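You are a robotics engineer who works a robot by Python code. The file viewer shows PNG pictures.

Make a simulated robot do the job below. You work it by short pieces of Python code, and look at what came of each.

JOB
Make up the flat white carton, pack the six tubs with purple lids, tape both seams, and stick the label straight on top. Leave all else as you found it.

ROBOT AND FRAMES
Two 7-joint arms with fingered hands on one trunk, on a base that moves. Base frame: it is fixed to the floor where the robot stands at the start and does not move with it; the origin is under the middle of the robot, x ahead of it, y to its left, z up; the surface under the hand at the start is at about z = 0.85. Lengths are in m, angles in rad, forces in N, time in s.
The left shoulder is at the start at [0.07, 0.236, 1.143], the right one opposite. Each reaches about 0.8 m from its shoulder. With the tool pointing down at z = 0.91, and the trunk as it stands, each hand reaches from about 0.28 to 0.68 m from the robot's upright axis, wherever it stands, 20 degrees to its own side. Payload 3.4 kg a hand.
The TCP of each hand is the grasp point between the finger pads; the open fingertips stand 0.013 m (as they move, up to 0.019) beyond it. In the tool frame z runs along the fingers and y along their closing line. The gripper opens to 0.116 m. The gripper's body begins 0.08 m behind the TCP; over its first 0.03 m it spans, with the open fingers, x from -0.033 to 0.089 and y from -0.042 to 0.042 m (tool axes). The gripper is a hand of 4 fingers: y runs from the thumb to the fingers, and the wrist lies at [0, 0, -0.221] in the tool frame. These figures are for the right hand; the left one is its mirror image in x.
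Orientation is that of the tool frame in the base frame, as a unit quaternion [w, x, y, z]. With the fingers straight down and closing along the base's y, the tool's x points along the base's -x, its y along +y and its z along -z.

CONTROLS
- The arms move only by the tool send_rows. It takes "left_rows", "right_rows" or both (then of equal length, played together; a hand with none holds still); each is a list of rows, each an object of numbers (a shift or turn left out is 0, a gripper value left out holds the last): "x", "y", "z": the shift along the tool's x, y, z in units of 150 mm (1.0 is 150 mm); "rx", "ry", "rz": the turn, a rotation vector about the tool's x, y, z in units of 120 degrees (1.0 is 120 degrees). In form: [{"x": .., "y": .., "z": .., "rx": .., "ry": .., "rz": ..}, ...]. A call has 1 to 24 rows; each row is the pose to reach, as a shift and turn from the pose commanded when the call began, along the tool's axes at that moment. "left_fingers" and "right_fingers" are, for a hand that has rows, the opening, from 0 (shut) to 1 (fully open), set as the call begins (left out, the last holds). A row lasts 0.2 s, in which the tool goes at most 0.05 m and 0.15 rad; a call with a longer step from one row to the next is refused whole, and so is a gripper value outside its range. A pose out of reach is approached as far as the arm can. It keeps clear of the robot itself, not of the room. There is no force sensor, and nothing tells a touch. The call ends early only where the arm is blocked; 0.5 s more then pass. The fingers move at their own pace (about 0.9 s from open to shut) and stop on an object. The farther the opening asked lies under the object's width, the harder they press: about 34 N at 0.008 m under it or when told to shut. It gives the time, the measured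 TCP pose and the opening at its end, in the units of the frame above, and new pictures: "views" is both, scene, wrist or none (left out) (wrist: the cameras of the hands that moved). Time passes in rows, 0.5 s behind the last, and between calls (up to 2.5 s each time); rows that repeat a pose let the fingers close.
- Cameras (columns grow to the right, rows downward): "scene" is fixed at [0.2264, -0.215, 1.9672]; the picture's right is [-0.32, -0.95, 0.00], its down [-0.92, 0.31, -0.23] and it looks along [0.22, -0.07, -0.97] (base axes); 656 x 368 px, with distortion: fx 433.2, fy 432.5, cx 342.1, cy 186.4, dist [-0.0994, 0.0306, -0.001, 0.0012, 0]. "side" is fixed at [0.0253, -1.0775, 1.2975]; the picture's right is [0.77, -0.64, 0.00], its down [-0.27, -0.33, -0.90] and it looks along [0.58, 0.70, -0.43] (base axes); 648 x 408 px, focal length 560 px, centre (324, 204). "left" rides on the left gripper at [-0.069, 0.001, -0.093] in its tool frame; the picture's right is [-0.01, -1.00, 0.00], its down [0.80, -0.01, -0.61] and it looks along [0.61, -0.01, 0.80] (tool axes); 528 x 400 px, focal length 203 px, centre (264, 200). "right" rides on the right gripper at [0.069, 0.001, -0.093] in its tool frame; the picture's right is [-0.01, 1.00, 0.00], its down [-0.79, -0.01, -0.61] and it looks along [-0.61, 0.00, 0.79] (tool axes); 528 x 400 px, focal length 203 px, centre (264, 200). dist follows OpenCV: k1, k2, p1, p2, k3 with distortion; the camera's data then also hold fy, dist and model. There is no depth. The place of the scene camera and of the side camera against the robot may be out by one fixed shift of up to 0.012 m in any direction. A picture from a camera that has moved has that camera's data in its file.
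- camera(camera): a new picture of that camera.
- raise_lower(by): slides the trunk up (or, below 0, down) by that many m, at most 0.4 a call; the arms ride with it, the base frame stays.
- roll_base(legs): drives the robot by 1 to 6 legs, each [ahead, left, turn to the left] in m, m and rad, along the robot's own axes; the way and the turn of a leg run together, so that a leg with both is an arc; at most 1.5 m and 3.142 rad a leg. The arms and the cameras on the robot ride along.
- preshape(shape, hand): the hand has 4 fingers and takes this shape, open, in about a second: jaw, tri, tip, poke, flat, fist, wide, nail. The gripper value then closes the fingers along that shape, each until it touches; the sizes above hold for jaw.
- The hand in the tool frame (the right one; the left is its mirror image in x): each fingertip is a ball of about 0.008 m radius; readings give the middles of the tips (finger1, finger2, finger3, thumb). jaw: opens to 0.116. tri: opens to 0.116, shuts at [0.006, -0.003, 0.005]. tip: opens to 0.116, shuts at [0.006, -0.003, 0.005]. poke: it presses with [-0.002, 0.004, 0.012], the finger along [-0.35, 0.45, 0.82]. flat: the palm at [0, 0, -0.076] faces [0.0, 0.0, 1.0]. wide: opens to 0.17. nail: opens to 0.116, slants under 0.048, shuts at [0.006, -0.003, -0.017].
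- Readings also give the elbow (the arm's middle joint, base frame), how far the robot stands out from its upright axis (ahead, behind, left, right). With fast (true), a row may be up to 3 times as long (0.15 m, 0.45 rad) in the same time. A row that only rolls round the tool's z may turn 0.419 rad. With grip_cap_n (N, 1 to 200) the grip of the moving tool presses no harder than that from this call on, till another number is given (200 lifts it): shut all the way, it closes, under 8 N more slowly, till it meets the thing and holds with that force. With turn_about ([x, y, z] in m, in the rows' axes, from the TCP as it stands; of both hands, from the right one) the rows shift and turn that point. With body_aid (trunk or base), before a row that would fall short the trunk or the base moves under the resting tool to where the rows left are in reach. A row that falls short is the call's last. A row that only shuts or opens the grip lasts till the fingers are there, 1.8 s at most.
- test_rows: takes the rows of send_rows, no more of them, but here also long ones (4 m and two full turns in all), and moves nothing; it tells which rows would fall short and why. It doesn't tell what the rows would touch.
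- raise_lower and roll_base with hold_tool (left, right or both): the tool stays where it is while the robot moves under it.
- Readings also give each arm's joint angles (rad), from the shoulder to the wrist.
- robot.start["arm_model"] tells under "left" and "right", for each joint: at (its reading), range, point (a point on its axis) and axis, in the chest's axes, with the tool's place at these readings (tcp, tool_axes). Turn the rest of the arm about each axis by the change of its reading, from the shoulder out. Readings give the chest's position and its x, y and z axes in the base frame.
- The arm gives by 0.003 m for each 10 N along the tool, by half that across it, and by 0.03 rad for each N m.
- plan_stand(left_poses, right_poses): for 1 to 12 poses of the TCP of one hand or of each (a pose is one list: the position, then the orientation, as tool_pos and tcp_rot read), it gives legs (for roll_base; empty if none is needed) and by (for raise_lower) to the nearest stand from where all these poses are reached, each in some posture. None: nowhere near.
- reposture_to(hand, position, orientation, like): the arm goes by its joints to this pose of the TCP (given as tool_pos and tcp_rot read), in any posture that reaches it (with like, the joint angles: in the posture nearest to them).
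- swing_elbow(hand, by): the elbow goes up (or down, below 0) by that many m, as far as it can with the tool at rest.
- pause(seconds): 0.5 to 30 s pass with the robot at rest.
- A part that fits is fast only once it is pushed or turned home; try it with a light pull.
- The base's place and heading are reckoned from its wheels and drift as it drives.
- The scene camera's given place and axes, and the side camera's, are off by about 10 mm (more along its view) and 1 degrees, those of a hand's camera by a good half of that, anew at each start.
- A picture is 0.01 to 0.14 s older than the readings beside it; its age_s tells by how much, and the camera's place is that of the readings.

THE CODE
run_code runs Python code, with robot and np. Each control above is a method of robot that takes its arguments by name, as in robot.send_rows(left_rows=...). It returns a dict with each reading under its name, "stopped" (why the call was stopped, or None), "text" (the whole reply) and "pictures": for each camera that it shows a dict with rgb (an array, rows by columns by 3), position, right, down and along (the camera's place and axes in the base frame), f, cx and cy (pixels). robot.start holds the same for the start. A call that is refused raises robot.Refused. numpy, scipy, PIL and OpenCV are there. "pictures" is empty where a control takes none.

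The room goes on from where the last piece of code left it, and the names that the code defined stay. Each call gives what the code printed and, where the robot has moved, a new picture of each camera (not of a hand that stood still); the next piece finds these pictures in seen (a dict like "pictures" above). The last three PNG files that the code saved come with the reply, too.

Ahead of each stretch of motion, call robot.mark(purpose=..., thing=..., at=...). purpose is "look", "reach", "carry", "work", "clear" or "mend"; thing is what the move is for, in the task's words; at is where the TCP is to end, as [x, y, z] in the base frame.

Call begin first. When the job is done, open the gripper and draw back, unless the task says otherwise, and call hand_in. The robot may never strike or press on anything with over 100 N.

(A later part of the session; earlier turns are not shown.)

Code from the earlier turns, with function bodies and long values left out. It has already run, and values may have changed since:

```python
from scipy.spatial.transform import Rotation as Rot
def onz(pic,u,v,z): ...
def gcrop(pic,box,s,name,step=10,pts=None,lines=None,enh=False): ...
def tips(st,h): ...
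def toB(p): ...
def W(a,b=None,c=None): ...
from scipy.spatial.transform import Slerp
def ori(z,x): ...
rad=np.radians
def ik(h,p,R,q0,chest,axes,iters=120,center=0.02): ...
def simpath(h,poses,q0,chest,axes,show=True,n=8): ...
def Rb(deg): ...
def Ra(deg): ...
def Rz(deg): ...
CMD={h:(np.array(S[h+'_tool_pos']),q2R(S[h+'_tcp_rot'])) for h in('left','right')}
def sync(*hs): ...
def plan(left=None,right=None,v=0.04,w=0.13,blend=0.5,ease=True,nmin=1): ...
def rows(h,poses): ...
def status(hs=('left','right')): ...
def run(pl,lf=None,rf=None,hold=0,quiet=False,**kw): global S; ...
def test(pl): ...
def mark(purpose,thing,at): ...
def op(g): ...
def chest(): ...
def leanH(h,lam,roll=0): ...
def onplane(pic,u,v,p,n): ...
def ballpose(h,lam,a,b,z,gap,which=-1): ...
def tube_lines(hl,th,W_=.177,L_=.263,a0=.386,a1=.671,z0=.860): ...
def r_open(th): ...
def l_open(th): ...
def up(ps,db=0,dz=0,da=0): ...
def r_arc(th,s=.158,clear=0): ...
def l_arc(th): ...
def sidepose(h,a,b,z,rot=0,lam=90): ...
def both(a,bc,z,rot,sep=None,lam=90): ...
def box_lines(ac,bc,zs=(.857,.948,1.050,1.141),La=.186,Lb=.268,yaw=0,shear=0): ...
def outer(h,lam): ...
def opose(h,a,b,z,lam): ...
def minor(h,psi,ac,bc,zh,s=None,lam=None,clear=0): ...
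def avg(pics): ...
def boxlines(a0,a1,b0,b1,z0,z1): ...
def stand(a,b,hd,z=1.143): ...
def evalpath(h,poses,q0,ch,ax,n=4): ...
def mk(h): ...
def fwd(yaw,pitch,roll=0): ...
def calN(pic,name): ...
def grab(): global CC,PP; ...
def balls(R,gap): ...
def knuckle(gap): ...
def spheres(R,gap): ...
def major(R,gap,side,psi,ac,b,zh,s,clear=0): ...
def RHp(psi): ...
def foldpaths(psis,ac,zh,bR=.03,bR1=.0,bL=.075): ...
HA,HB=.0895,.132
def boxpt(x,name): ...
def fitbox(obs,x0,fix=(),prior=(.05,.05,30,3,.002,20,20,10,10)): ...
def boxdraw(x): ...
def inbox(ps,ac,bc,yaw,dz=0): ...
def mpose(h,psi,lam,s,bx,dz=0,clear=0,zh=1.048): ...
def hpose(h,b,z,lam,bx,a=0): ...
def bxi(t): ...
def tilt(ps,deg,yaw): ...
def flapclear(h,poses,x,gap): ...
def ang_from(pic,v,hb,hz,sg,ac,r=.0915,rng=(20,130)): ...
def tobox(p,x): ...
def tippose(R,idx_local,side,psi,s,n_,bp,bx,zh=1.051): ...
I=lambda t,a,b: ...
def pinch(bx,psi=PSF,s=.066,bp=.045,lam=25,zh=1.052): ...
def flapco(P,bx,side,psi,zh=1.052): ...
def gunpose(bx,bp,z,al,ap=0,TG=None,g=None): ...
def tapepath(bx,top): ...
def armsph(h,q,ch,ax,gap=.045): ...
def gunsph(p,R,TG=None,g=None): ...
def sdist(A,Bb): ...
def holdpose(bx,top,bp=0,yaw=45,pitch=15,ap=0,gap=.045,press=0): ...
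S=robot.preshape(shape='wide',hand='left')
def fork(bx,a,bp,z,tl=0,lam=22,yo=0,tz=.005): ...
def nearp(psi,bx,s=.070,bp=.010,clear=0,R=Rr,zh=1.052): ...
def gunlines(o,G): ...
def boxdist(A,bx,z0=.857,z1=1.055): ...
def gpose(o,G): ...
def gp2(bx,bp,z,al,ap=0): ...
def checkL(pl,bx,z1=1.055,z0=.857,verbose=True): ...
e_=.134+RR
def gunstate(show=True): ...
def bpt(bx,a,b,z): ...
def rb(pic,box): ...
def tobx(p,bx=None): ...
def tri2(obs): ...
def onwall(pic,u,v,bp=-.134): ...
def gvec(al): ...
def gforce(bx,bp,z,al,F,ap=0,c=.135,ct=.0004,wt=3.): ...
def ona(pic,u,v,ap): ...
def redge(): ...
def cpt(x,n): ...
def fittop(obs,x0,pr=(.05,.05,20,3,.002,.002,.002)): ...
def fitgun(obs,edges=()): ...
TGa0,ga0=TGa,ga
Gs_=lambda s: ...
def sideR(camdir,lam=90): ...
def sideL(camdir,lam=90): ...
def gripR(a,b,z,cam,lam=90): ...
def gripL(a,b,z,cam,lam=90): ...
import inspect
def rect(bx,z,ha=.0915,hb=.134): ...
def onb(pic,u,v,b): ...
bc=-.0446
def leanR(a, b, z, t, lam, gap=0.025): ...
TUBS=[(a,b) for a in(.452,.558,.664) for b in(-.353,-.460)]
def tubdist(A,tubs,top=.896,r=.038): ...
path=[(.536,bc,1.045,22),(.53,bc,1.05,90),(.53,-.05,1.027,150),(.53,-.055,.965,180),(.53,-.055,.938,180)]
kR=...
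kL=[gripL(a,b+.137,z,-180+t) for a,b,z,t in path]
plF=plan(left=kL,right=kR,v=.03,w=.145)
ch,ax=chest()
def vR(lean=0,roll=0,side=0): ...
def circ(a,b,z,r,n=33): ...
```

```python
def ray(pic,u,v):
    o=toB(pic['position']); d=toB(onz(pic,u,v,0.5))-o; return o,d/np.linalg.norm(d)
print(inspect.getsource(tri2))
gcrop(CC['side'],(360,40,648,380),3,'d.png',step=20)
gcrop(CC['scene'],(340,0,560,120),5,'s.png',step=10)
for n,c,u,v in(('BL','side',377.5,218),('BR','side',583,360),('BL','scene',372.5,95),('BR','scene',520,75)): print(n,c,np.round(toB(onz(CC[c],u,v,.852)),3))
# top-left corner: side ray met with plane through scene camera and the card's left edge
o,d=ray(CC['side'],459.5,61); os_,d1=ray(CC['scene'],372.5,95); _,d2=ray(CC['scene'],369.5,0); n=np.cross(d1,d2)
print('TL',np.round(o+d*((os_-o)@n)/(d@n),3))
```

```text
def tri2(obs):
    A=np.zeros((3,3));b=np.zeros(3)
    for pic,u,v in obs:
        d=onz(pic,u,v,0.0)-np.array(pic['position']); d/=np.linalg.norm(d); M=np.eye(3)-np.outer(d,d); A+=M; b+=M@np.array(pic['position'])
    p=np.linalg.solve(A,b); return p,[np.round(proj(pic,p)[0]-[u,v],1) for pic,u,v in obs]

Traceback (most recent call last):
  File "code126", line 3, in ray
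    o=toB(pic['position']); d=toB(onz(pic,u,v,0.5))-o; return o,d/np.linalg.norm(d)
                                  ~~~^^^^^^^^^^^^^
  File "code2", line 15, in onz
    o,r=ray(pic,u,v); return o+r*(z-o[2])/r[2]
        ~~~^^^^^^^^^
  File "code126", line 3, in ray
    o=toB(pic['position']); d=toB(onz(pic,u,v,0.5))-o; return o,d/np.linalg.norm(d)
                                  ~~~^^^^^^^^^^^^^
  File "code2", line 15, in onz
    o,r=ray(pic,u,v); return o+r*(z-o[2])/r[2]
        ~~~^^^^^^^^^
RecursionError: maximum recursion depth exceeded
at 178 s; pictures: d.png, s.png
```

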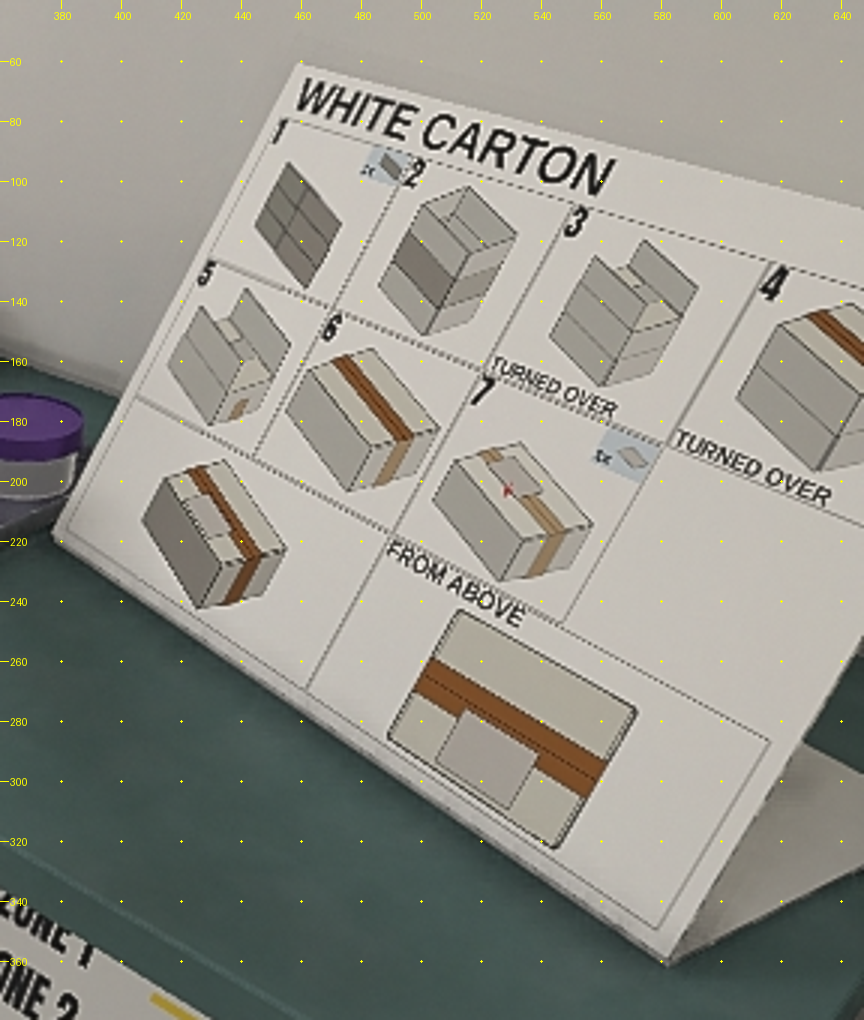

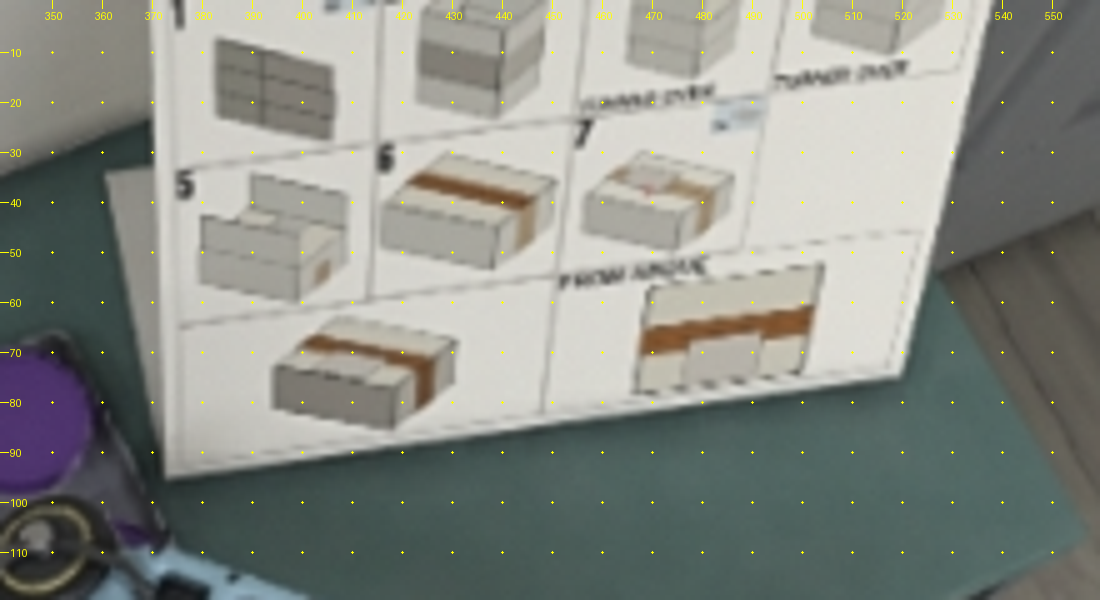

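```python
import linecache
L2=linecache.getlines('code2')
exec(''.join(L2[3:13]))
def rayB(pic,u,v):
    o,r=ray(pic,u,v); return toB(o),toB(r)
for n,c,u,v in(('BL','side',377.5,218),('BR','side',583,360),('BL','scene',372.5,95),('BR','scene',520,75),('foot back','scene',360.5,34)): print(n,c,np.round(toB(onz(CC[c],u,v,.852)),3))
o,d=rayB(CC['side'],459.5,61); os_,d1=rayB(CC['scene'],372.5,95); _,d2=rayB(CC['scene'],369.5,0); n=np.cross(d1,d2)
print('TL',np.round(o+d*((os_-o)@n)/(d@n),3))
```

```text
BL side [ 0.622 -0.525  0.852]
BR side [ 0.515 -0.936  0.852]
BL scene [ 0.62  -0.527  0.852]
BR scene [ 0.511 -0.938  0.852]
foot back scene [ 0.805 -0.575  0.852]
TL [ 0.766 -0.565  1.116]
at 178 s; pictures: none, as the robot has not moved
```

```python
def vR(lean=0,roll=0,yaw=0):
    "right hand down; lean>0: pointing away from robot; roll 0: camera toward the robot"
    return Rz(yaw)@Rb(-lean)@ori((0,0,-1),(-1,0,0))@Rot.from_rotvec([0,0,rad(roll)]).as_matrix()
def tp(a,b,z,R): return W(a,b,z)-R[:,2]*.005,R     # ball-centre plane at (a,b,z)
def aabb(P,lo,hi): 
    lo,hi=np.array(lo),np.array(hi); return np.linalg.norm(np.maximum(np.maximum(lo-P,P-hi),0),axis=1)
def shell(A,bx,z1=1.053,ia=.0875,ib=.130):
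    P=np.array([tobx(p,bx) for p in A[0]])
    D=np.min([aabb(P,(s*ia if s>0 else -ia-.004,-ib-.004,.85),(ia+.004 if s>0 else -ia,ib+.004,z1)) for s in(1,-1)]+[aabb(P,(-ia-.004,ib if s>0 else -ib-.004,.85),(ia+.004,ib+.004 if s>0 else -ib,z1)) for s in(1,-1)],0)-A[1]
    return round(float(D.min()),3),int(D.argmin())
def carddist(A):
    P=np.array([toB(p) for p in A[0]]); p0=np.array([.621,-.526,.852]); e1=np.array([.766,-.565,1.116])-p0; e2=np.array([.513,-.937,.852])-p0
    r=P-p0; s=np.clip(r@e1/(e1@e1),0,1); t=np.clip(r@e2/(e2@e2),0,1); D=np.linalg.norm(r-s[:,None]*e1-t[:,None]*e2,axis=1)-A[1]
    return round(float(D.min()),3),int(D.argmin())
def dispdist(A):
    P=np.array([toB(p) for p in A[0]]); D=np.minimum(aabb(P,(.682,-.285,.85),(.80,-.163,.932)),aabb(P,(.66,-.264,.928),(.78,-.183,.935)))-A[1]; return round(float(D.min()),3),int(D.argmin())
def withtub(A,p,R):
    c=p+R[:,2]*.005; o=[c+W(.030*np.cos(t),.030*np.sin(t),z) for t in np.arange(0,6.28,.3927) for z in(-.002,)]+[c+W(.026*np.cos(t),.026*np.sin(t),-.026) for t in np.arange(0,6.28,.3927)]
    return np.vstack([A[0],o]),np.r_[A[1],[.008]*len(o)]
def checkR(pl,bx,gap,tub=False,tubs=(),q0=None,verbose=True):
    ch,ax=chest(); q=np.array(S['right_joint angles'] if q0 is None else q0); W_={}
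    for i,(p,R) in enumerate(pl['right']):
        q,e,el=ik('right',p,R,q,ch,ax,iters=40,center=.005); A=armsph('right',q,ch,ax,gap)
        if tub: A=withtub(A,p,R)
        d=dict(box=shell(A,bx),card=carddist(A),disp=dispdist(A),tubs=tubdist(A,tubs) if len(tubs) else (9,0),e=(-round(e,3),0))
        if verbose: print(i,np.round(toB(p),3),np.round(q,2),d)
        for k,v in d.items():
            if k not in W_ or v[0]<W_[k][0]: W_[k]=(v[0],v[1],i)
    print('worst',W_,'q end',np.round(q,2)); return q
BX=(.53,-.055,0)
ch,ax=chest()
for ln in(0,5):
    q=simpath('right',[('over',*tp(.558,-.353,1.0,vR(ln))),('pick',*tp(.558,-.353,.889,vR(ln))),('far',*tp(.664,-.353,.889,vR(ln,0,20))),('far2',*tp(.664,-.46,.889,vR(ln,0,-28))),('farup',*tp(.61,-.33,1.10,vR(ln))),('in',*tp(.565,-.09,1.10,vR(ln))),('put',*tp(.573,.003,.897,vR(ln)))],S['right_joint angles'],ch,ax,n=12)
print(np.round(toB(mpose('left',0,72,.058,BX,clear=.02,zh=.957)[0]),3), np.round([toB(c) for c in mpose('left',0,72,.058,BX,clear=.02,zh=.957)[1].T],2))
print(np.round(toB(mpose('right',0,72,.058,BX,clear=.02,zh=.957)[0]),3), np.round([toB(c) for c in mpose('right',0,72,.058,BX,clear=.02,zh=.957)[1].T],2))
```

```text
r over       err 0.000 worst 0.000 q [ 2.02  0.76 -1.93  1.6  -1.25  1.53  2.25] elb [ 0.3  -0.52  1.23]
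r pick       err 0.000 worst 0.000 q [ 1.7   0.8  -1.83  1.64 -1.49  1.4   2.29] elb [ 0.31 -0.53  1.16]
r far        err 0.000 worst 0.000 q [ 1.58  0.42 -1.7   0.92 -1.49  1.47  1.62] elb [ 0.37 -0.44  1.14]
r far2       err 0.000 worst 0.000 q [ 1.56  0.53 -1.67  0.76 -1.5   1.49  2.19] elb [ 0.36 -0.47  1.14]
r farup      err 0.000 worst 0.000 q [ 2.01  0.48 -1.71  1.11 -1.25  1.8   2.11] elb [ 0.34 -0.46  1.25]
r in         err 0.000 worst 0.000 q [ 2.12 -0.06 -1.8   0.97 -0.98  1.67  2.48] elb [ 0.36 -0.31  1.28]
r put        err 0.000 worst 0.000 q [ 1.66 -0.4  -1.86  0.68 -1.27  1.43  2.52] elb [ 0.38 -0.23  1.16]
r over       err 0.000 worst 0.000 q [ 2.03  0.82 -1.91  1.7  -1.33  1.47  2.3 ] elb [ 0.29 -0.53  1.23]
r pick       err 0.000 worst 0.000 q [ 1.68  0.86 -1.79  1.74 -1.59  1.36  2.35] elb [ 0.3  -0.54  1.16]
r far        err 0.000 worst 0.000 q [ 1.56  0.52 -1.66  1.08 -1.54  1.4   1.69] elb [ 0.36 -0.47  1.14]
r far2       err 0.000 worst 0.000 q [ 1.56  0.63 -1.65  0.97 -1.59  1.42  2.3 ] elb [ 0.35 -0.49  1.14]
r farup      err 0.000 worst 0.000 q [ 2.    0.56 -1.66  1.25 -1.32  1.74  2.17] elb [ 0.34 -0.48  1.24]
r in         err 0.000 worst 0.000 q [ 2.13 -0.   -1.78  1.11 -1.05  1.6   2.55] elb [ 0.36 -0.33  1.29]
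r put        err 0.000 worst 0.000 q [ 1.7  -0.33 -1.88  0.87 -1.32  1.34  2.64] elb [ 0.38 -0.24  1.17]
[0.53  0.118 1.017] [[ 0.   -0.31  0.95]
 [-1.   -0.    0.  ]
 [ 0.   -0.95 -0.31]]
[ 0.53  -0.228  1.017] [[ 0.    0.31  0.95]
 [ 1.   -0.   -0.  ]
 [ 0.    0.95 -0.31]]
at 178 s; pictures: none, as the robot has not moved
```

```python
dL=gripL(.53,-.055+.137,.9245,0); dR=leanR(.53,-.055-.136,.9225,180,73)
run(plan(left=[dL],right=[dR],v=.009),quiet=True); status()
R1=vR(5)
waitL=mpose('left',0,72,.058,BX,clear=.024,zh=.957)
kL=[up(dL,db=.022,dz=.004),up(waitL,dz=-.03),waitL]
kR=[up(dR,db=-.028,dz=.012),(W(.54,-.29,.965),sideR(270,40)),tp(.558,-.353,.945,R1)]
pl=plan(left=kL,right=kR)
checkR(pl,BX,.088,tubs=TUBS,verbose=True)
```

```text
L B [0.531  0.0906 0.9271] err mm [1.  3.6 2.6] rot [-0.002 -0.008  0.004] open 0.0451 q [ 0.88  1.28 -1.42  1.52  0.01  1.25  2.59] elb [0.28 0.38 1.08]
R B [ 0.5322 -0.2104  0.9294] err mm [ 2.2 -8.6  4.5] rot [ 0.013  0.005 -0.002] open 0.0261 q [ 1.52  0.92 -1.97  1.6  -0.08  0.92  1.23] elb [ 0.29 -0.55  1.12]
t 178.8 stopped None chest [ 0.0773 -0.0928  1.1448]
0 [ 0.53  -0.223  0.934] [ 1.53  0.94 -1.97  1.59 -0.1   0.94  1.25] {'box': (0.006, 17), 'card': (0.121, 11), 'disp': (0.102, 14), 'tubs': (0.013, 44), 'e': (np.float64(-0.0), 0)}
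1 [ 0.53  -0.23   0.937] [ 1.55  0.96 -1.97  1.6  -0.13  0.95  1.28] {'box': (0.012, 17), 'card': (0.122, 11), 'disp': (0.105, 14), 'tubs': (0.012, 44), 'e': (np.float64(-0.0), 0)}
2 [ 0.531 -0.233  0.939] [ 1.57  0.97 -1.97  1.6  -0.16  0.95  1.31] {'box': (0.014, 17), 'card': (0.124, 11), 'disp': (0.106, 38), 'tubs': (0.008, 40), 'e': (np.float64(-0.0), 0)}
3 [ 0.531 -0.236  0.94 ] [ 1.58  0.97 -1.97  1.61 -0.19  0.95  1.34] {'box': (0.016, 17), 'card': (0.126, 11), 'disp': (0.106, 38), 'tubs': (0.005, 40), 'e': (np.float64(-0.0), 0)}
4 [ 0.532 -0.239  0.941] [ 1.6   0.98 -1.97  1.61 -0.22  0.95  1.37] {'box': (0.018, 17), 'card': (0.128, 11), 'disp': (0.105, 37), 'tubs': (0.004, 40), 'e': (np.float64(-0.0), 0)}
5 [ 0.532 -0.242  0.942] [ 1.61  0.98 -1.97  1.62 -0.25  0.95  1.4 ] {'box': (0.019, 17), 'card': (0.13, 11), 'disp': (0.105, 37), 'tubs': (0.004, 40), 'e': (np.float64(-0.0), 0)}
6 [ 0.532 -0.244  0.944] [ 1.62  0.99 -1.97  1.62 -0.28  0.95  1.43] {'box': (0.021, 17), 'card': (0.132, 11), 'disp': (0.104, 37), 'tubs': (0.005, 40), 'e': (np.float64(-0.0), 0)}
7 [ 0.533 -0.247  0.945] [ 1.64  0.99 -1.97  1.63 -0.31  0.96  1.46] {'box': (0.022, 17), 'card': (0.135, 11), 'disp': (0.104, 36), 'tubs': (0.007, 40), 'e': (np.float64(-0.0), 0)}
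8 [ 0.533 -0.249  0.946] [ 1.65  1.   -1.97  1.63 -0.34  0.96  1.49] {'box': (0.024, 17), 'card': (0.137, 11), 'disp': (0.104, 36), 'tubs': (0.008, 39), 'e': (np.float64(-0.0), 0)}
9 [ 0.534 -0.251  0.947] [ 1.66  1.   -1.97  1.64 -0.37  0.96  1.52] {'box': (0.025, 17), 'card': (0.139, 11), 'disp': (0.103, 36), 'tubs': (0.01, 39), 'e': (np.float64(-0.0), 0)}
10 [ 0.534 -0.254  0.948] [ 1.68  1.   -1.97  1.64 -0.4   0.97  1.54] {'box': (0.026, 17), 'card': (0.142, 11), 'disp': (0.103, 36), 'tubs': (0.011, 38), 'e': (np.float64(-0.0), 0)}
11 [ 0.534 -0.256  0.949] [ 1.69  1.   -1.97  1.65 -0.43  0.97  1.57] {'box': (0.028, 17), 'card': (0.144, 11), 'disp': (0.103, 35), 'tubs': (0.012, 38), 'e': (np.float64(-0.0), 0)}
12 [ 0.535 -0.259  0.95 ] [ 1.7   1.   -1.96  1.65 -0.46  0.98  1.6 ] {'box': (0.029, 17), 'card': (0.147, 11), 'disp': (0.102, 35), 'tubs': (0.013, 38), 'e': (np.float64(-0.0), 0)}
13 [ 0.535 -0.261  0.952] [ 1.71  1.01 -1.96  1.65 -0.48  0.98  1.63] {'box': (0.031, 29), 'card': (0.149, 11), 'disp': (0.102, 35), 'tubs': (0.013, 37), 'e': (np.float64(-0.0), 0)}
14 [ 0.536 -0.264  0.953] [ 1.72  1.01 -1.96  1.66 -0.51  0.99  1.65] {'box': (0.032, 29), 'card': (0.151, 11), 'disp': (0.102, 35), 'tubs': (0.014, 37), 'e': (np.float64(-0.0), 0)}
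15 [ 0.536 -0.266  0.954] [ 1.73  1.01 -1.96  1.66 -0.54  1.    1.68] {'box': (0.034, 29), 'card': (0.154, 11), 'disp': (0.103, 35), 'tubs': (0.014, 36), 'e': (np.float64(-0.0), 0)}
16 [ 0.536 -0.268  0.955] [ 1.74  1.01 -1.96  1.66 -0.57  1.01  1.71] {'box': (0.035, 29), 'card': (0.156, 11), 'disp': (0.103, 35), 'tubs': (0.014, 36), 'e': (np.float64(-0.0), 0)}
17 [ 0.537 -0.271  0.956] [ 1.75  1.01 -1.95  1.66 -0.59  1.01  1.73] {'box': (0.037, 29), 'card': (0.159, 11), 'disp': (0.103, 35), 'tubs': (0.014, 35), 'e': (np.float64(-0.0), 0)}
18 [ 0.537 -0.273  0.957] [ 1.76  1.01 -1.95  1.66 -0.62  1.02  1.76] {'box': (0.038, 29), 'card': (0.162, 11), 'disp': (0.104, 35), 'tubs': (0.014, 35), 'e': (np.float64(-0.0), 0)}
19 [ 0.538 -0.276  0.958] [ 1.77  1.01 -1.95  1.67 -0.65  1.03  1.78] {'box': (0.04, 17), 'card': (0.164, 11), 'disp': (0.104, 35), 'tubs': (0.014, 35), 'e': (np.float64(-0.0), 0)}
20 [ 0.538 -0.278  0.959] [ 1.78  1.   -1.94  1.67 -0.67  1.05  1.81] {'box': (0.042, 17), 'card': (0.167, 11), 'disp': (0.105, 35), 'tubs': (0.015, 35), 'e': (np.float64(-0.0), 0)}
21 [ 0.539 -0.281  0.96 ] [ 1.79  1.   -1.94  1.67 -0.7   1.06  1.83] {'box': (0.044, 17), 'card': (0.17, 11), 'disp': (0.106, 35), 'tubs': (0.016, 35), 'e': (np.float64(-0.0), 0)}
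22 [ 0.539 -0.284  0.961] [ 1.81  1.   -1.94  1.67 -0.74  1.07  1.86] {'box': (0.046, 17), 'card': (0.173, 11), 'disp': (0.108, 35), 'tubs': (0.018, 35), 'e': (np.float64(-0.0), 0)}
23 [ 0.54  -0.288  0.962] [ 1.83  0.99 -1.94  1.67 -0.77  1.09  1.89] {'box': (0.049, 17), 'card': (0.178, 11), 'disp': (0.108, 29), 'tubs': (0.02, 35), 'e': (np.float64(-0.0), 0)}
24 [ 0.541 -0.294  0.962] [ 1.85  0.98 -1.95  1.68 -0.82  1.1   1.93] {'box': (0.052, 17), 'card': (0.183, 11), 'disp': (0.106, 29), 'tubs': (0.023, 23), 'e': (np.float64(-0.0), 0)}
25 [ 0.544 -0.303  0.962] [ 1.89  0.96 -1.97  1.69 -0.91  1.13  2.  ] {'box': (0.059, 17), 'card': (0.181, 40), 'disp': (0.102, 29), 'tubs': (0.026, 23), 'e': (np.float64(-0.0), 0)}
26 [ 0.547 -0.314  0.959] [ 1.94  0.93 -1.99  1.7  -1.01  1.16  2.08] {'box': (0.068, 17), 'card': (0.175, 40), 'disp': (0.095, 29), 'tubs': (0.028, 23), 'e': (np.float64(-0.0), 0)}
27 [ 0.55  -0.325  0.957] [ 1.97  0.9  -2.02  1.71 -1.11  1.2   2.15] {'box': (0.077, 17), 'card': (0.17, 39), 'disp': (0.09, 29), 'tubs': (0.031, 23), 'e': (np.float64(-0.0), 0)}
28 [ 0.553 -0.337  0.954] [ 2.    0.86 -2.05  1.72 -1.21  1.24  2.22] {'box': (0.088, 17), 'card': (0.16, 35), 'disp': (0.086, 29), 'tubs': (0.034, 23), 'e': (np.float64(-0.0), 0)}
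29 [ 0.556 -0.348  0.951] [ 2.03  0.82 -2.07  1.73 -1.3   1.28  2.28] {'box': (0.093, 22), 'card': (0.15, 35), 'disp': (0.084, 29), 'tubs': (0.04, 23), 'e': (np.float64(-0.0), 0)}
30 [ 0.558 -0.353  0.95 ] [ 2.03  0.8  -2.08  1.73 -1.34  1.3   2.31] {'box': (0.096, 34), 'card': (0.145, 35), 'disp': (0.084, 29), 'tubs': (0.042, 17), 'e': (np.float64(-0.0), 0)}
worst {'box': (0.006, 17, 0), 'card': (0.121, 11, 0), 'disp': (0.084, 29, 29), 'tubs': (0.004, 40, 4), 'e': (np.float64(-0.0), 0, 0)} q end [ 2.03  0.8  -2.08  1.73 -1.34  1.3   2.31]
at 179 s; pictures: scene, right, left, side
```

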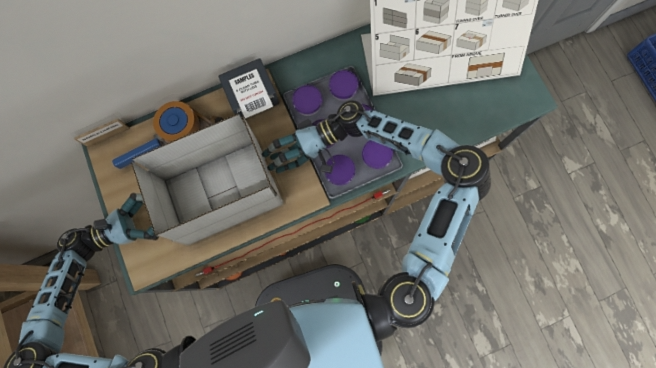

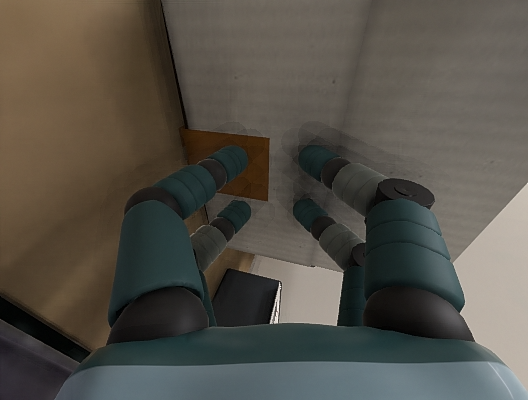

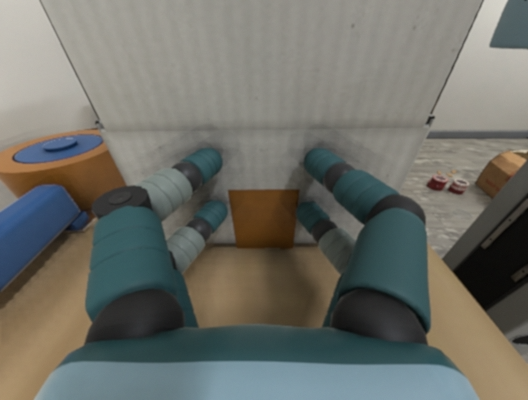

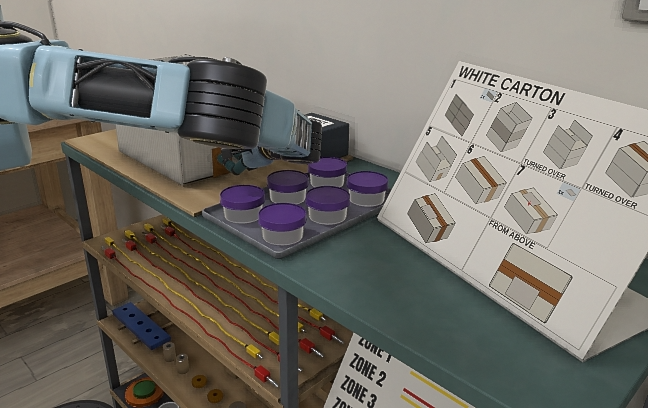

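```python
def plan2(left=None,right=None,**kw):
    out={}
    if left is not None: out['left']=plan(left=left,**kw)['left']
    if right is not None: out['right']=plan(right=right,**kw)['right']
    n=max(len(v) for v in out.values())
    return {h:v+[v[-1]]*(n-len(v)) for h,v in out.items()}
mark('clear','carton',up(dR,db=-.02)[0])
run({'left':[up(dL,db=.008),up(dL,db=.02,dz=.004)],'right':[up(dR,db=-.010,dz=.002),(dR[0]+W(0,-.024,.014),sideR(270,68))]},quiet=True)
kR=[(W(.54,-.275,.975),sideR(270,38)),tp(.558,-.353,.945,R1)]
pl=plan2(left=[waitL],right=kR,w=.145)
checkR(pl,BX,.088,tubs=TUBS,verbose=False)
mark('reach','tub',tp(.558,-.353,.889,R1)[0])
run(pl,rf=op(.088))
```

```text
worst {'box': (0.009, 17, 0), 'card': (0.143, 11, 0), 'disp': (0.083, 29, 8), 'tubs': (0.012, 40, 0), 'e': (np.float64(-0.0), 0, 0)} q end [ 2.05  0.8  -2.1   1.73 -1.33  1.29  2.31]
23 rows
L B [0.5308 0.1205 1.0181] err mm [ 0.8 -1.1  1.6] rot [-0.003 -0.    -0.005] open 0.0462 q [ 0.81  1.5  -0.95  1.75 -0.36  1.22 -0.03] elb [0.24 0.4  1.13]
R B [ 0.5597 -0.3541  0.9544] err mm [ 2.2 -1.1  4.4] rot [-0.006 -0.001  0.006] open 0.088 q [ 2.13  0.76 -2.2   1.74 -1.27  1.24  2.28] elb [ 0.29 -0.52  1.25]
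t 185.1 stopped None chest [ 0.0764 -0.0917  1.1449]
at 185 s; pictures: scene, right, left, side
```

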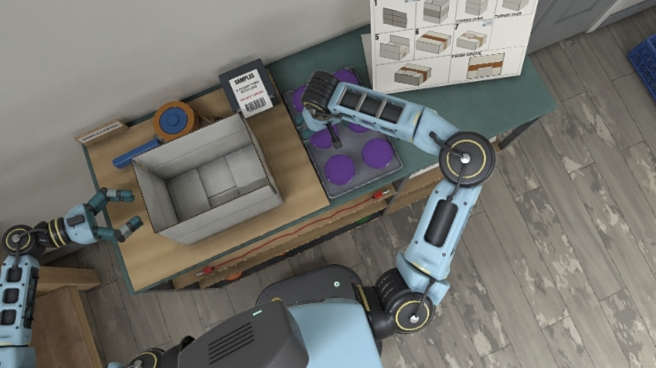

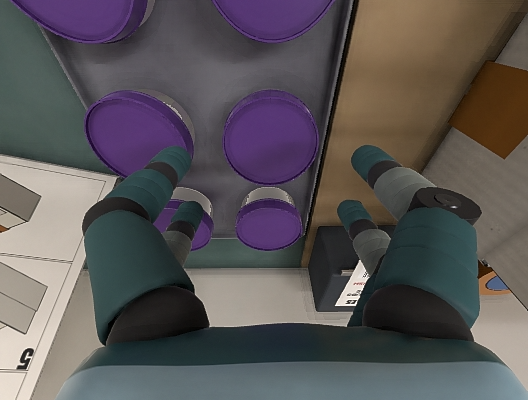

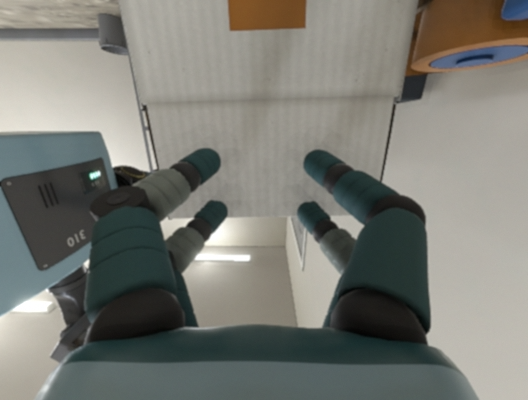

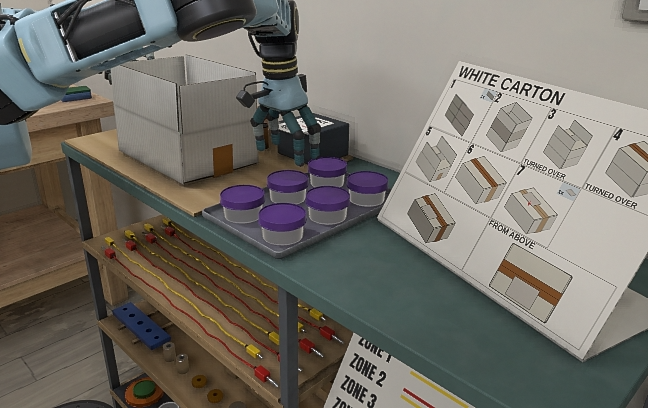

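```python
sync('right'); grab()
gcrop(CC['right'],(60,0,370,270),3.5,'w.png',step=20,lines=[circ(a,b,.896,.038) for a,b in TUBS])
x0=[.53,-.055,0,0,.960,0,0,0,0]
gcrop(CC['scene'],(120,100,300,255),5,'s.png',lines=boxdraw(x0))
gcrop(CC['side'],(95,40,275,200),5,'d.png',lines=boxdraw(x0))
print(HA,HB)
```

```text
0.0895 0.132
at 185 s; pictures: w.png, s.png, d.png
```

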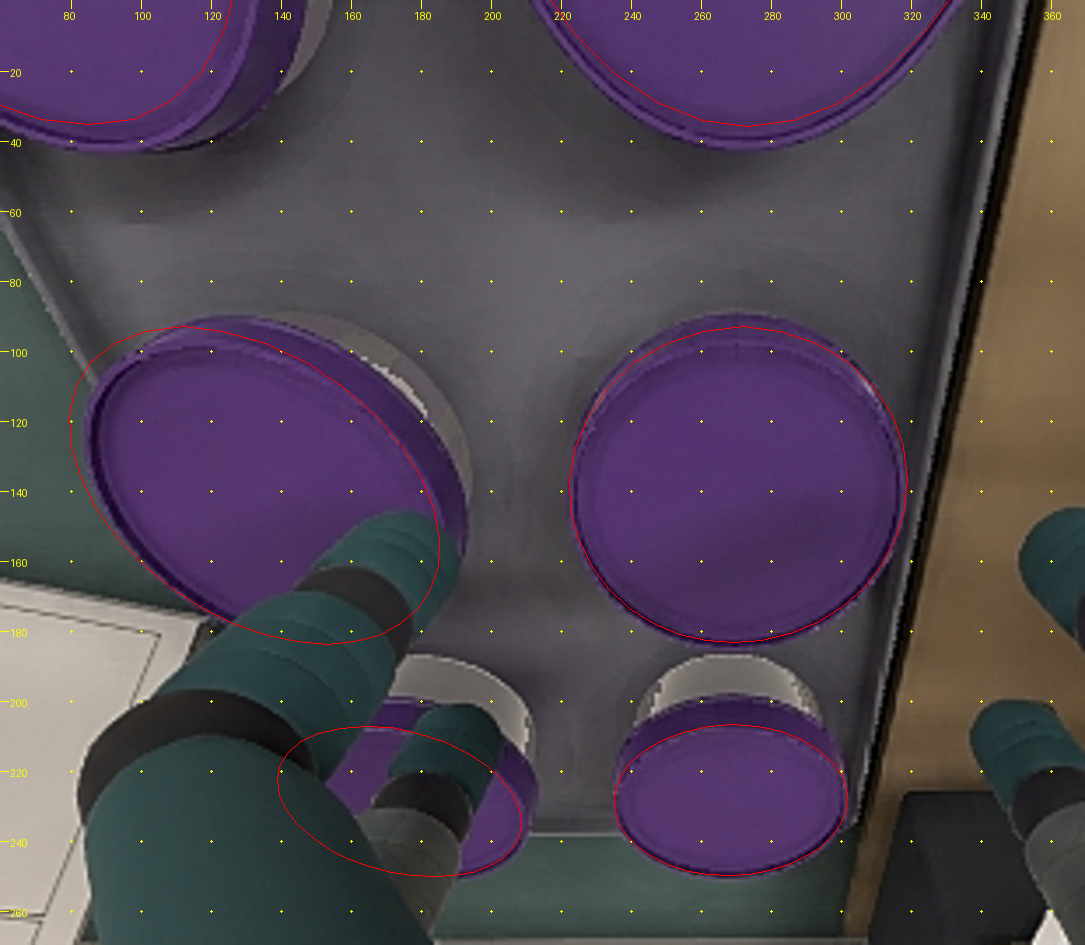

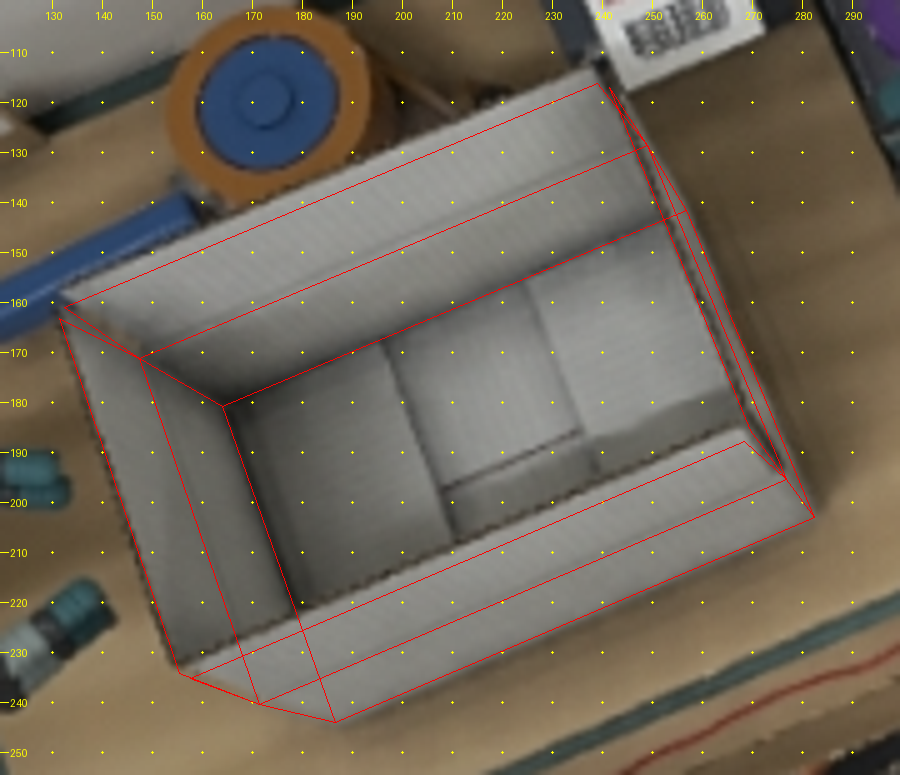

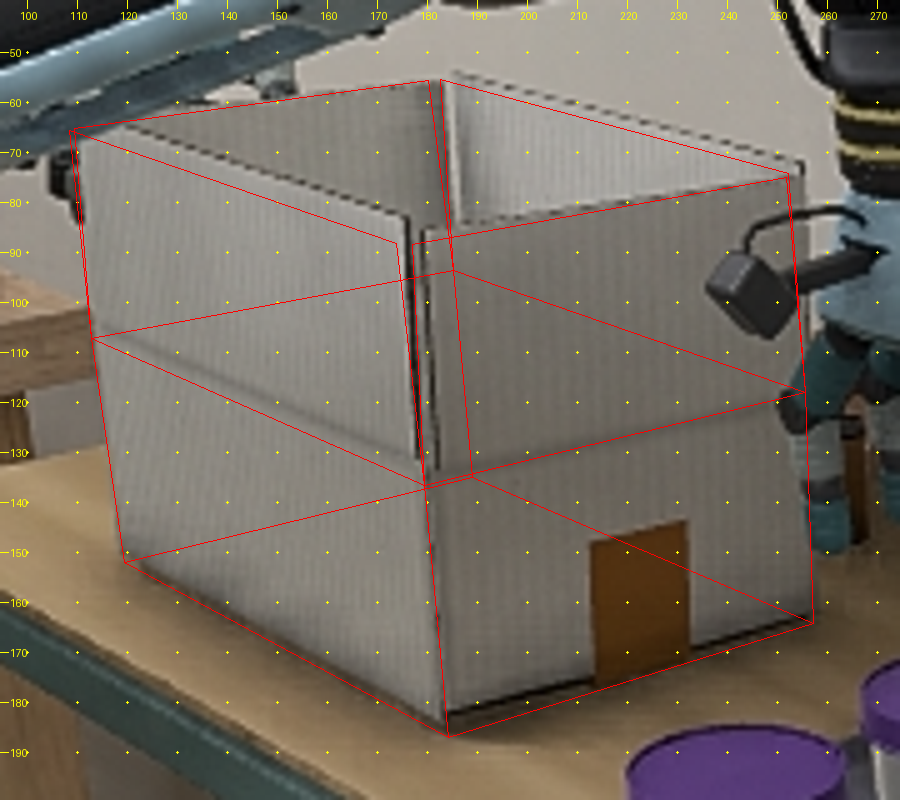

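```python
sc,sd=CC['scene'],CC['side']
xb=fitbox([(sc,'tFR',238,112.5),(sc,'tFL',131.5,158),(sc,'tNR',267.5,185),(sc,'tNL',156,232.5),(sd,'tNR',176,83),(sd,'tFR',255,72),(sd,'tFL',185,54),(sd,'wNR',183.5,182.5),(sd,'wFR',257,162),(sd,'hNR',180,132),(sc,'wNR',282,202.3),(sc,'wNL',186.5,243.5)],[.53,-.055,0,0,.964,0,0,0,0],prior=(.05,.05,30,3,.01,20,20,10,10))
for u,v in((145,104),(396,98),(167,218),(385,215)): print(np.round(onb(CC['left'],u,v,xb[1]+.134),4))
for u,v in((222.5,140),(318.5,140),(270,96),(270,184.5),(84,122),(186,155),(270,42),(90,42)): print(np.round(toB(onz(CC['right'],u,v,.896)),4))
```

```text
box [ 0.5298 -0.0564 -0.4656  0.5751  0.967   3.2344 -3.4363  0.      0.    ] res px [ 0.4  0.  -0.3 -0.3 -0.1 -0.1 -0.1  0.2  0.1  1.  -0.2 -1.4 -0.2 -1.7  0.6  1.3  0.7 -0.5 -0.8  1.   0.2 -0.  -0.6  0.2]
[0.4455 0.0776 0.9658]
[0.6227 0.0776 0.9607]
[0.4475 0.0776 1.0548]
[0.6335 0.0776 1.05  ]
[ 0.5536 -0.3905  0.896 ]
[ 0.5537 -0.3154  0.896 ]
[ 0.5219 -0.3541  0.896 ]
[ 0.5975 -0.3524  0.896 ]
[ 0.5394 -0.4898  0.896 ]
[ 0.5666 -0.4223  0.896 ]
[ 0.4929 -0.3547  0.896 ]
[ 0.4931 -0.459   0.896 ]
at 185 s; pictures: none, as the robot has not moved
```

```python
BX=(.531,-.056,0)
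def pick(a,b,R,z=.889,via=(),gap=None):
    g=tp(a,b,z,R); mark('reach','tub',g[0])
    pl=plan(right=list(via)+[g],v=.04,w=.145)
    run(pl,rf=None if gap is None else op(gap),quiet=True); status(['right'])
    run({'right':[g]},rf=op(.058),grip_cap_n=15); print(np.round(S['right_fingertips'],4))
def carrykeys(p0,R0,R,ap,bp,zend,bx):
    a0,b0,_=toB(p0); a1,b1=bx[0]+ap,bx[1]+bp; ain=bx[0]+ap*.85
    Rm=Slerp([0,1],Rot.from_matrix([R0,R]))(.7).as_matrix()
    return [tp(a0,b0,.96,R0),tp((a0+ain)/2,(b0-.29)/2+.005,1.118,Rm),tp(ain,bx[1]-.075,1.118,R),tp(ain,(bx[1]+min(bp,0.)*.8+b1)/2-.005*(bp>0),1.02,R),tp(a1,b1,.945,R),tp(a1,b1,zend,R)]
pick(.5595,-.353,R1)
pl=plan(right=carrykeys(CMD['right'][0],R1,R1,.042,.057,.912,BX),v=.045)
q=checkR(pl,BX,.068,tub=True,verbose=True)
```

```text
R B [ 0.5584 -0.3524  0.8926] err mm [-0.7  0.6 -1.4] rot [ 0.006  0.007 -0.004] open 0.088 q [ 1.97  0.78 -2.17  1.74 -1.39  1.16  2.33] elb [ 0.3  -0.53  1.21]
t 186.3 stopped None chest [ 0.0764 -0.0916  1.1447]
1 rows
R B [ 0.5582 -0.3525  0.8921] err mm [-0.9  0.5 -1.9] rot [ 0.006  0.007 -0.004] open 0.0628 q [ 1.97  0.78 -2.17  1.74 -1.39  1.16  2.33] elb [ 0.3  -0.53  1.21]
t 187.6 stopped None chest [ 0.0765 -0.0918  1.1447]
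[[ 0.0194  0.0394  0.0052]
 [-0.019   0.0407  0.0053]
 [-0.0191 -0.0409  0.006 ]
 [ 0.0192 -0.0389  0.0049]]
0 [ 0.559 -0.353  0.92 ] [ 2.    0.78 -2.14  1.72 -1.36  1.22  2.32] {'box': (0.096, 34), 'card': (0.143, 35), 'disp': (0.084, 32), 'tubs': (9, 0), 'e': (np.float64(-0.0), 0)}
1 [ 0.559 -0.352  0.964] [ 2.06  0.79 -2.08  1.72 -1.31  1.32  2.3 ] {'box': (0.095, 34), 'card': (0.159, 35), 'disp': (0.089, 29), 'tubs': (9, 0), 'e': (np.float64(-0.0), 0)}
2 [ 0.56  -0.343  1.006] [ 2.12  0.76 -2.03  1.68 -1.25  1.41  2.29] {'box': (0.087, 22), 'card': (0.181, 35), 'disp': (0.102, 63), 'tubs': (9, 0), 'e': (np.float64(-0.0), 0)}
3 [ 0.561 -0.334  1.049] [ 2.17  0.72 -1.98  1.63 -1.19  1.5   2.29] {'box': (0.085, 21), 'card': (0.204, 35), 'disp': (0.118, 63), 'tubs': (9, 0), 'e': (np.float64(-0.0), 0)}
4 [ 0.562 -0.323  1.091] [ 2.21  0.67 -1.93  1.54 -1.14  1.58  2.28] {'box': (0.088, 17), 'card': (0.228, 35), 'disp': (0.145, 62), 'tubs': (9, 0), 'e': (np.float64(-0.0), 0)}
5 [ 0.563 -0.293  1.12 ] [ 2.23  0.57 -1.89  1.46 -1.09  1.63  2.31] {'box': (0.077, 65), 'card': (0.262, 35), 'disp': (0.163, 62), 'tubs': (9, 0), 'e': (np.float64(-0.0), 0)}
6 [ 0.564 -0.25   1.123] [ 2.22  0.46 -1.86  1.42 -1.07  1.62  2.37] {'box': (0.043, 65), 'card': (0.299, 35), 'disp': (0.164, 61), 'tubs': (9, 0), 'e': (np.float64(-0.0), 0)}
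7 [ 0.565 -0.206  1.123] [ 2.21  0.34 -1.85  1.35 -1.04  1.61  2.43] {'box': (0.031, 63), 'card': (0.336, 35), 'disp': (0.163, 61), 'tubs': (9, 0), 'e': (np.float64(-0.0), 0)}
8 [ 0.566 -0.163  1.122] [ 2.2   0.21 -1.83  1.26 -1.02  1.61  2.47] {'box': (0.03, 72), 'card': (0.374, 35), 'disp': (0.163, 76), 'tubs': (9, 0), 'e': (np.float64(-0.0), 0)}
9 [ 0.566 -0.121  1.11 ] [ 2.17  0.08 -1.83  1.18 -1.02  1.58  2.51] {'box': (0.028, 61), 'card': (0.408, 35), 'disp': (0.16, 76), 'tubs': (9, 0), 'e': (np.float64(-0.0), 0)}
10 [ 0.566 -0.089  1.081] [ 2.13 -0.01 -1.84  1.14 -1.03  1.53  2.55] {'box': (0.018, 61), 'card': (0.426, 5), 'disp': (0.149, 75), 'tubs': (9, 0), 'e': (np.float64(-0.0), 0)}
11 [ 0.566 -0.058  1.05 ] [ 2.07 -0.1  -1.86  1.09 -1.05  1.48  2.58] {'box': (0.014, 45), 'card': (0.426, 5), 'disp': (0.147, 75), 'tubs': (9, 0), 'e': (np.float64(-0.0), 0)}
12 [ 0.567 -0.03   1.017] [ 2.01 -0.2  -1.88  1.01 -1.07  1.44  2.6 ] {'box': (0.013, 45), 'card': (0.428, 5), 'disp': (0.147, 35), 'tubs': (9, 0), 'e': (np.float64(-0.0), 0)}
13 [ 0.57  -0.011  0.978] [ 1.93 -0.28 -1.92  0.94 -1.1   1.39  2.6 ] {'box': (0.01, 45), 'card': (0.426, 5), 'disp': (0.141, 35), 'tubs': (9, 0), 'e': (np.float64(-0.0), 0)}
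14 [0.573 0.001 0.937] [ 1.83 -0.34 -1.96  0.87 -1.14  1.34  2.6 ] {'box': (0.006, 34), 'card': (0.423, 5), 'disp': (0.141, 38), 'tubs': (9, 0), 'e': (np.float64(-0.0), 0)}
15 [0.573 0.001 0.917] [ 1.79 -0.34 -1.98  0.87 -1.17  1.31  2.61] {'box': (0.006, 34), 'card': (0.417, 5), 'disp': (0.137, 40), 'tubs': (9, 0), 'e': (np.float64(-0.0), 0)}
worst {'box': (0.006, 34, 14), 'card': (0.143, 35, 0), 'disp': (0.084, 32, 0), 'tubs': (9, 0, 0), 'e': (np.float64(-0.0), 0, 0)} q end [ 1.79 -0.34 -1.98  0.87 -1.17  1.31  2.61]
at 188 s; pictures: scene, right, side
```

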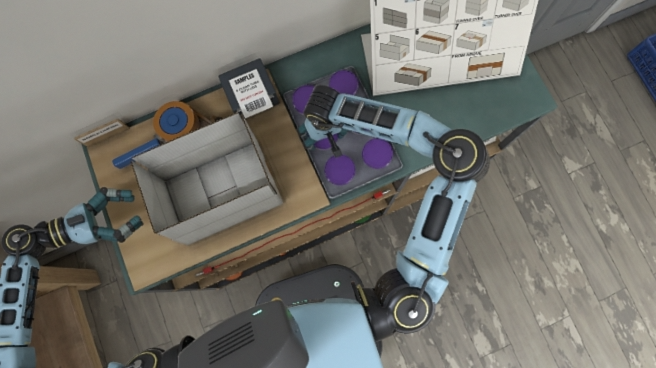

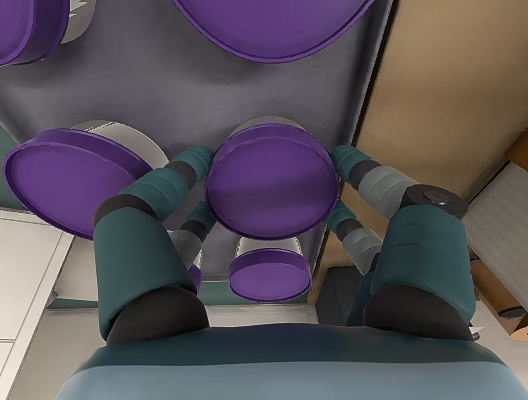

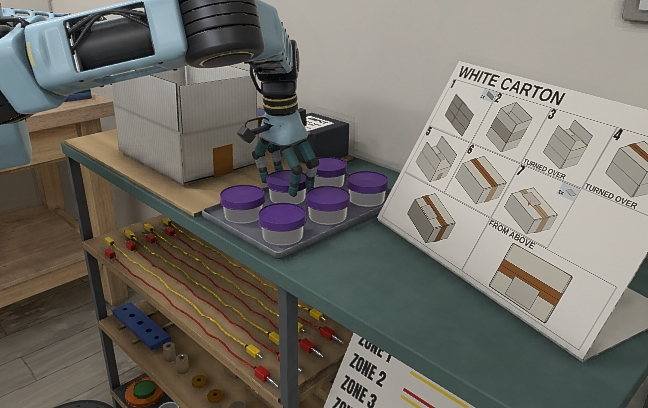

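```python
def carrykeys(p0,R0,R,ap,bp,zend,bx):
    a0,b0,_=toB(p0); a1,b1=bx[0]+ap,bx[1]+bp; ain=bx[0]+ap*.9
    Rm=Slerp([0,1],Rot.from_matrix([R0,R]))(.7).as_matrix()
    bin_=bx[1]+min(bp-.0,0)*.0-.062
    return [tp(a0,b0,.95,R0),tp((a0+ain)/2,(b0-.25)/2,1.112,Rm),tp(ain,bin_,1.112,R),tp(ain,b1-.25*(b1-bin_),1.02,R),tp(a1,b1,.945,R),tp(a1,b1,zend,R)]
pl=plan(right=carrykeys(CMD['right'][0],R1,R1,.042,.056,.915,BX),v=.045)
q=checkR(pl,BX,.064,tub=True,verbose=False)
mark('carry','tub',tp(.573,0,.897,R1)[0])
run(pl)
grab()
gcrop(CC['scene'],(120,100,300,255),5,'s.png',lines=boxdraw(xb))
gcrop(CC['right'],(0,0,528,400),2,'w.png',step=0,lines=[rect(BX,.864,.0875,.130),rect(BX,.963,.0875,.130)])
```

```text
worst {'box': (0.008, 45, 14), 'card': (0.145, 35, 0), 'disp': (0.084, 32, 0), 'tubs': (9, 0, 0), 'e': (np.float64(-0.0), 0, 0)} q end [ 1.8  -0.34 -1.97  0.88 -1.17  1.32  2.61]
16 rows
R B [ 0.574  -0.0007  0.9187] err mm [ 1.4 -0.7 -1.3] rot [ 0.006  0.007 -0.004] open 0.0621 q [ 1.83 -0.32 -2.    0.92 -1.13  1.29  2.62] elb [ 0.38 -0.25  1.2 ]
t 192.3 stopped None chest [ 0.079  -0.0902  1.1449]
at 192 s; pictures: scene, right, side, s.png, w.png
```

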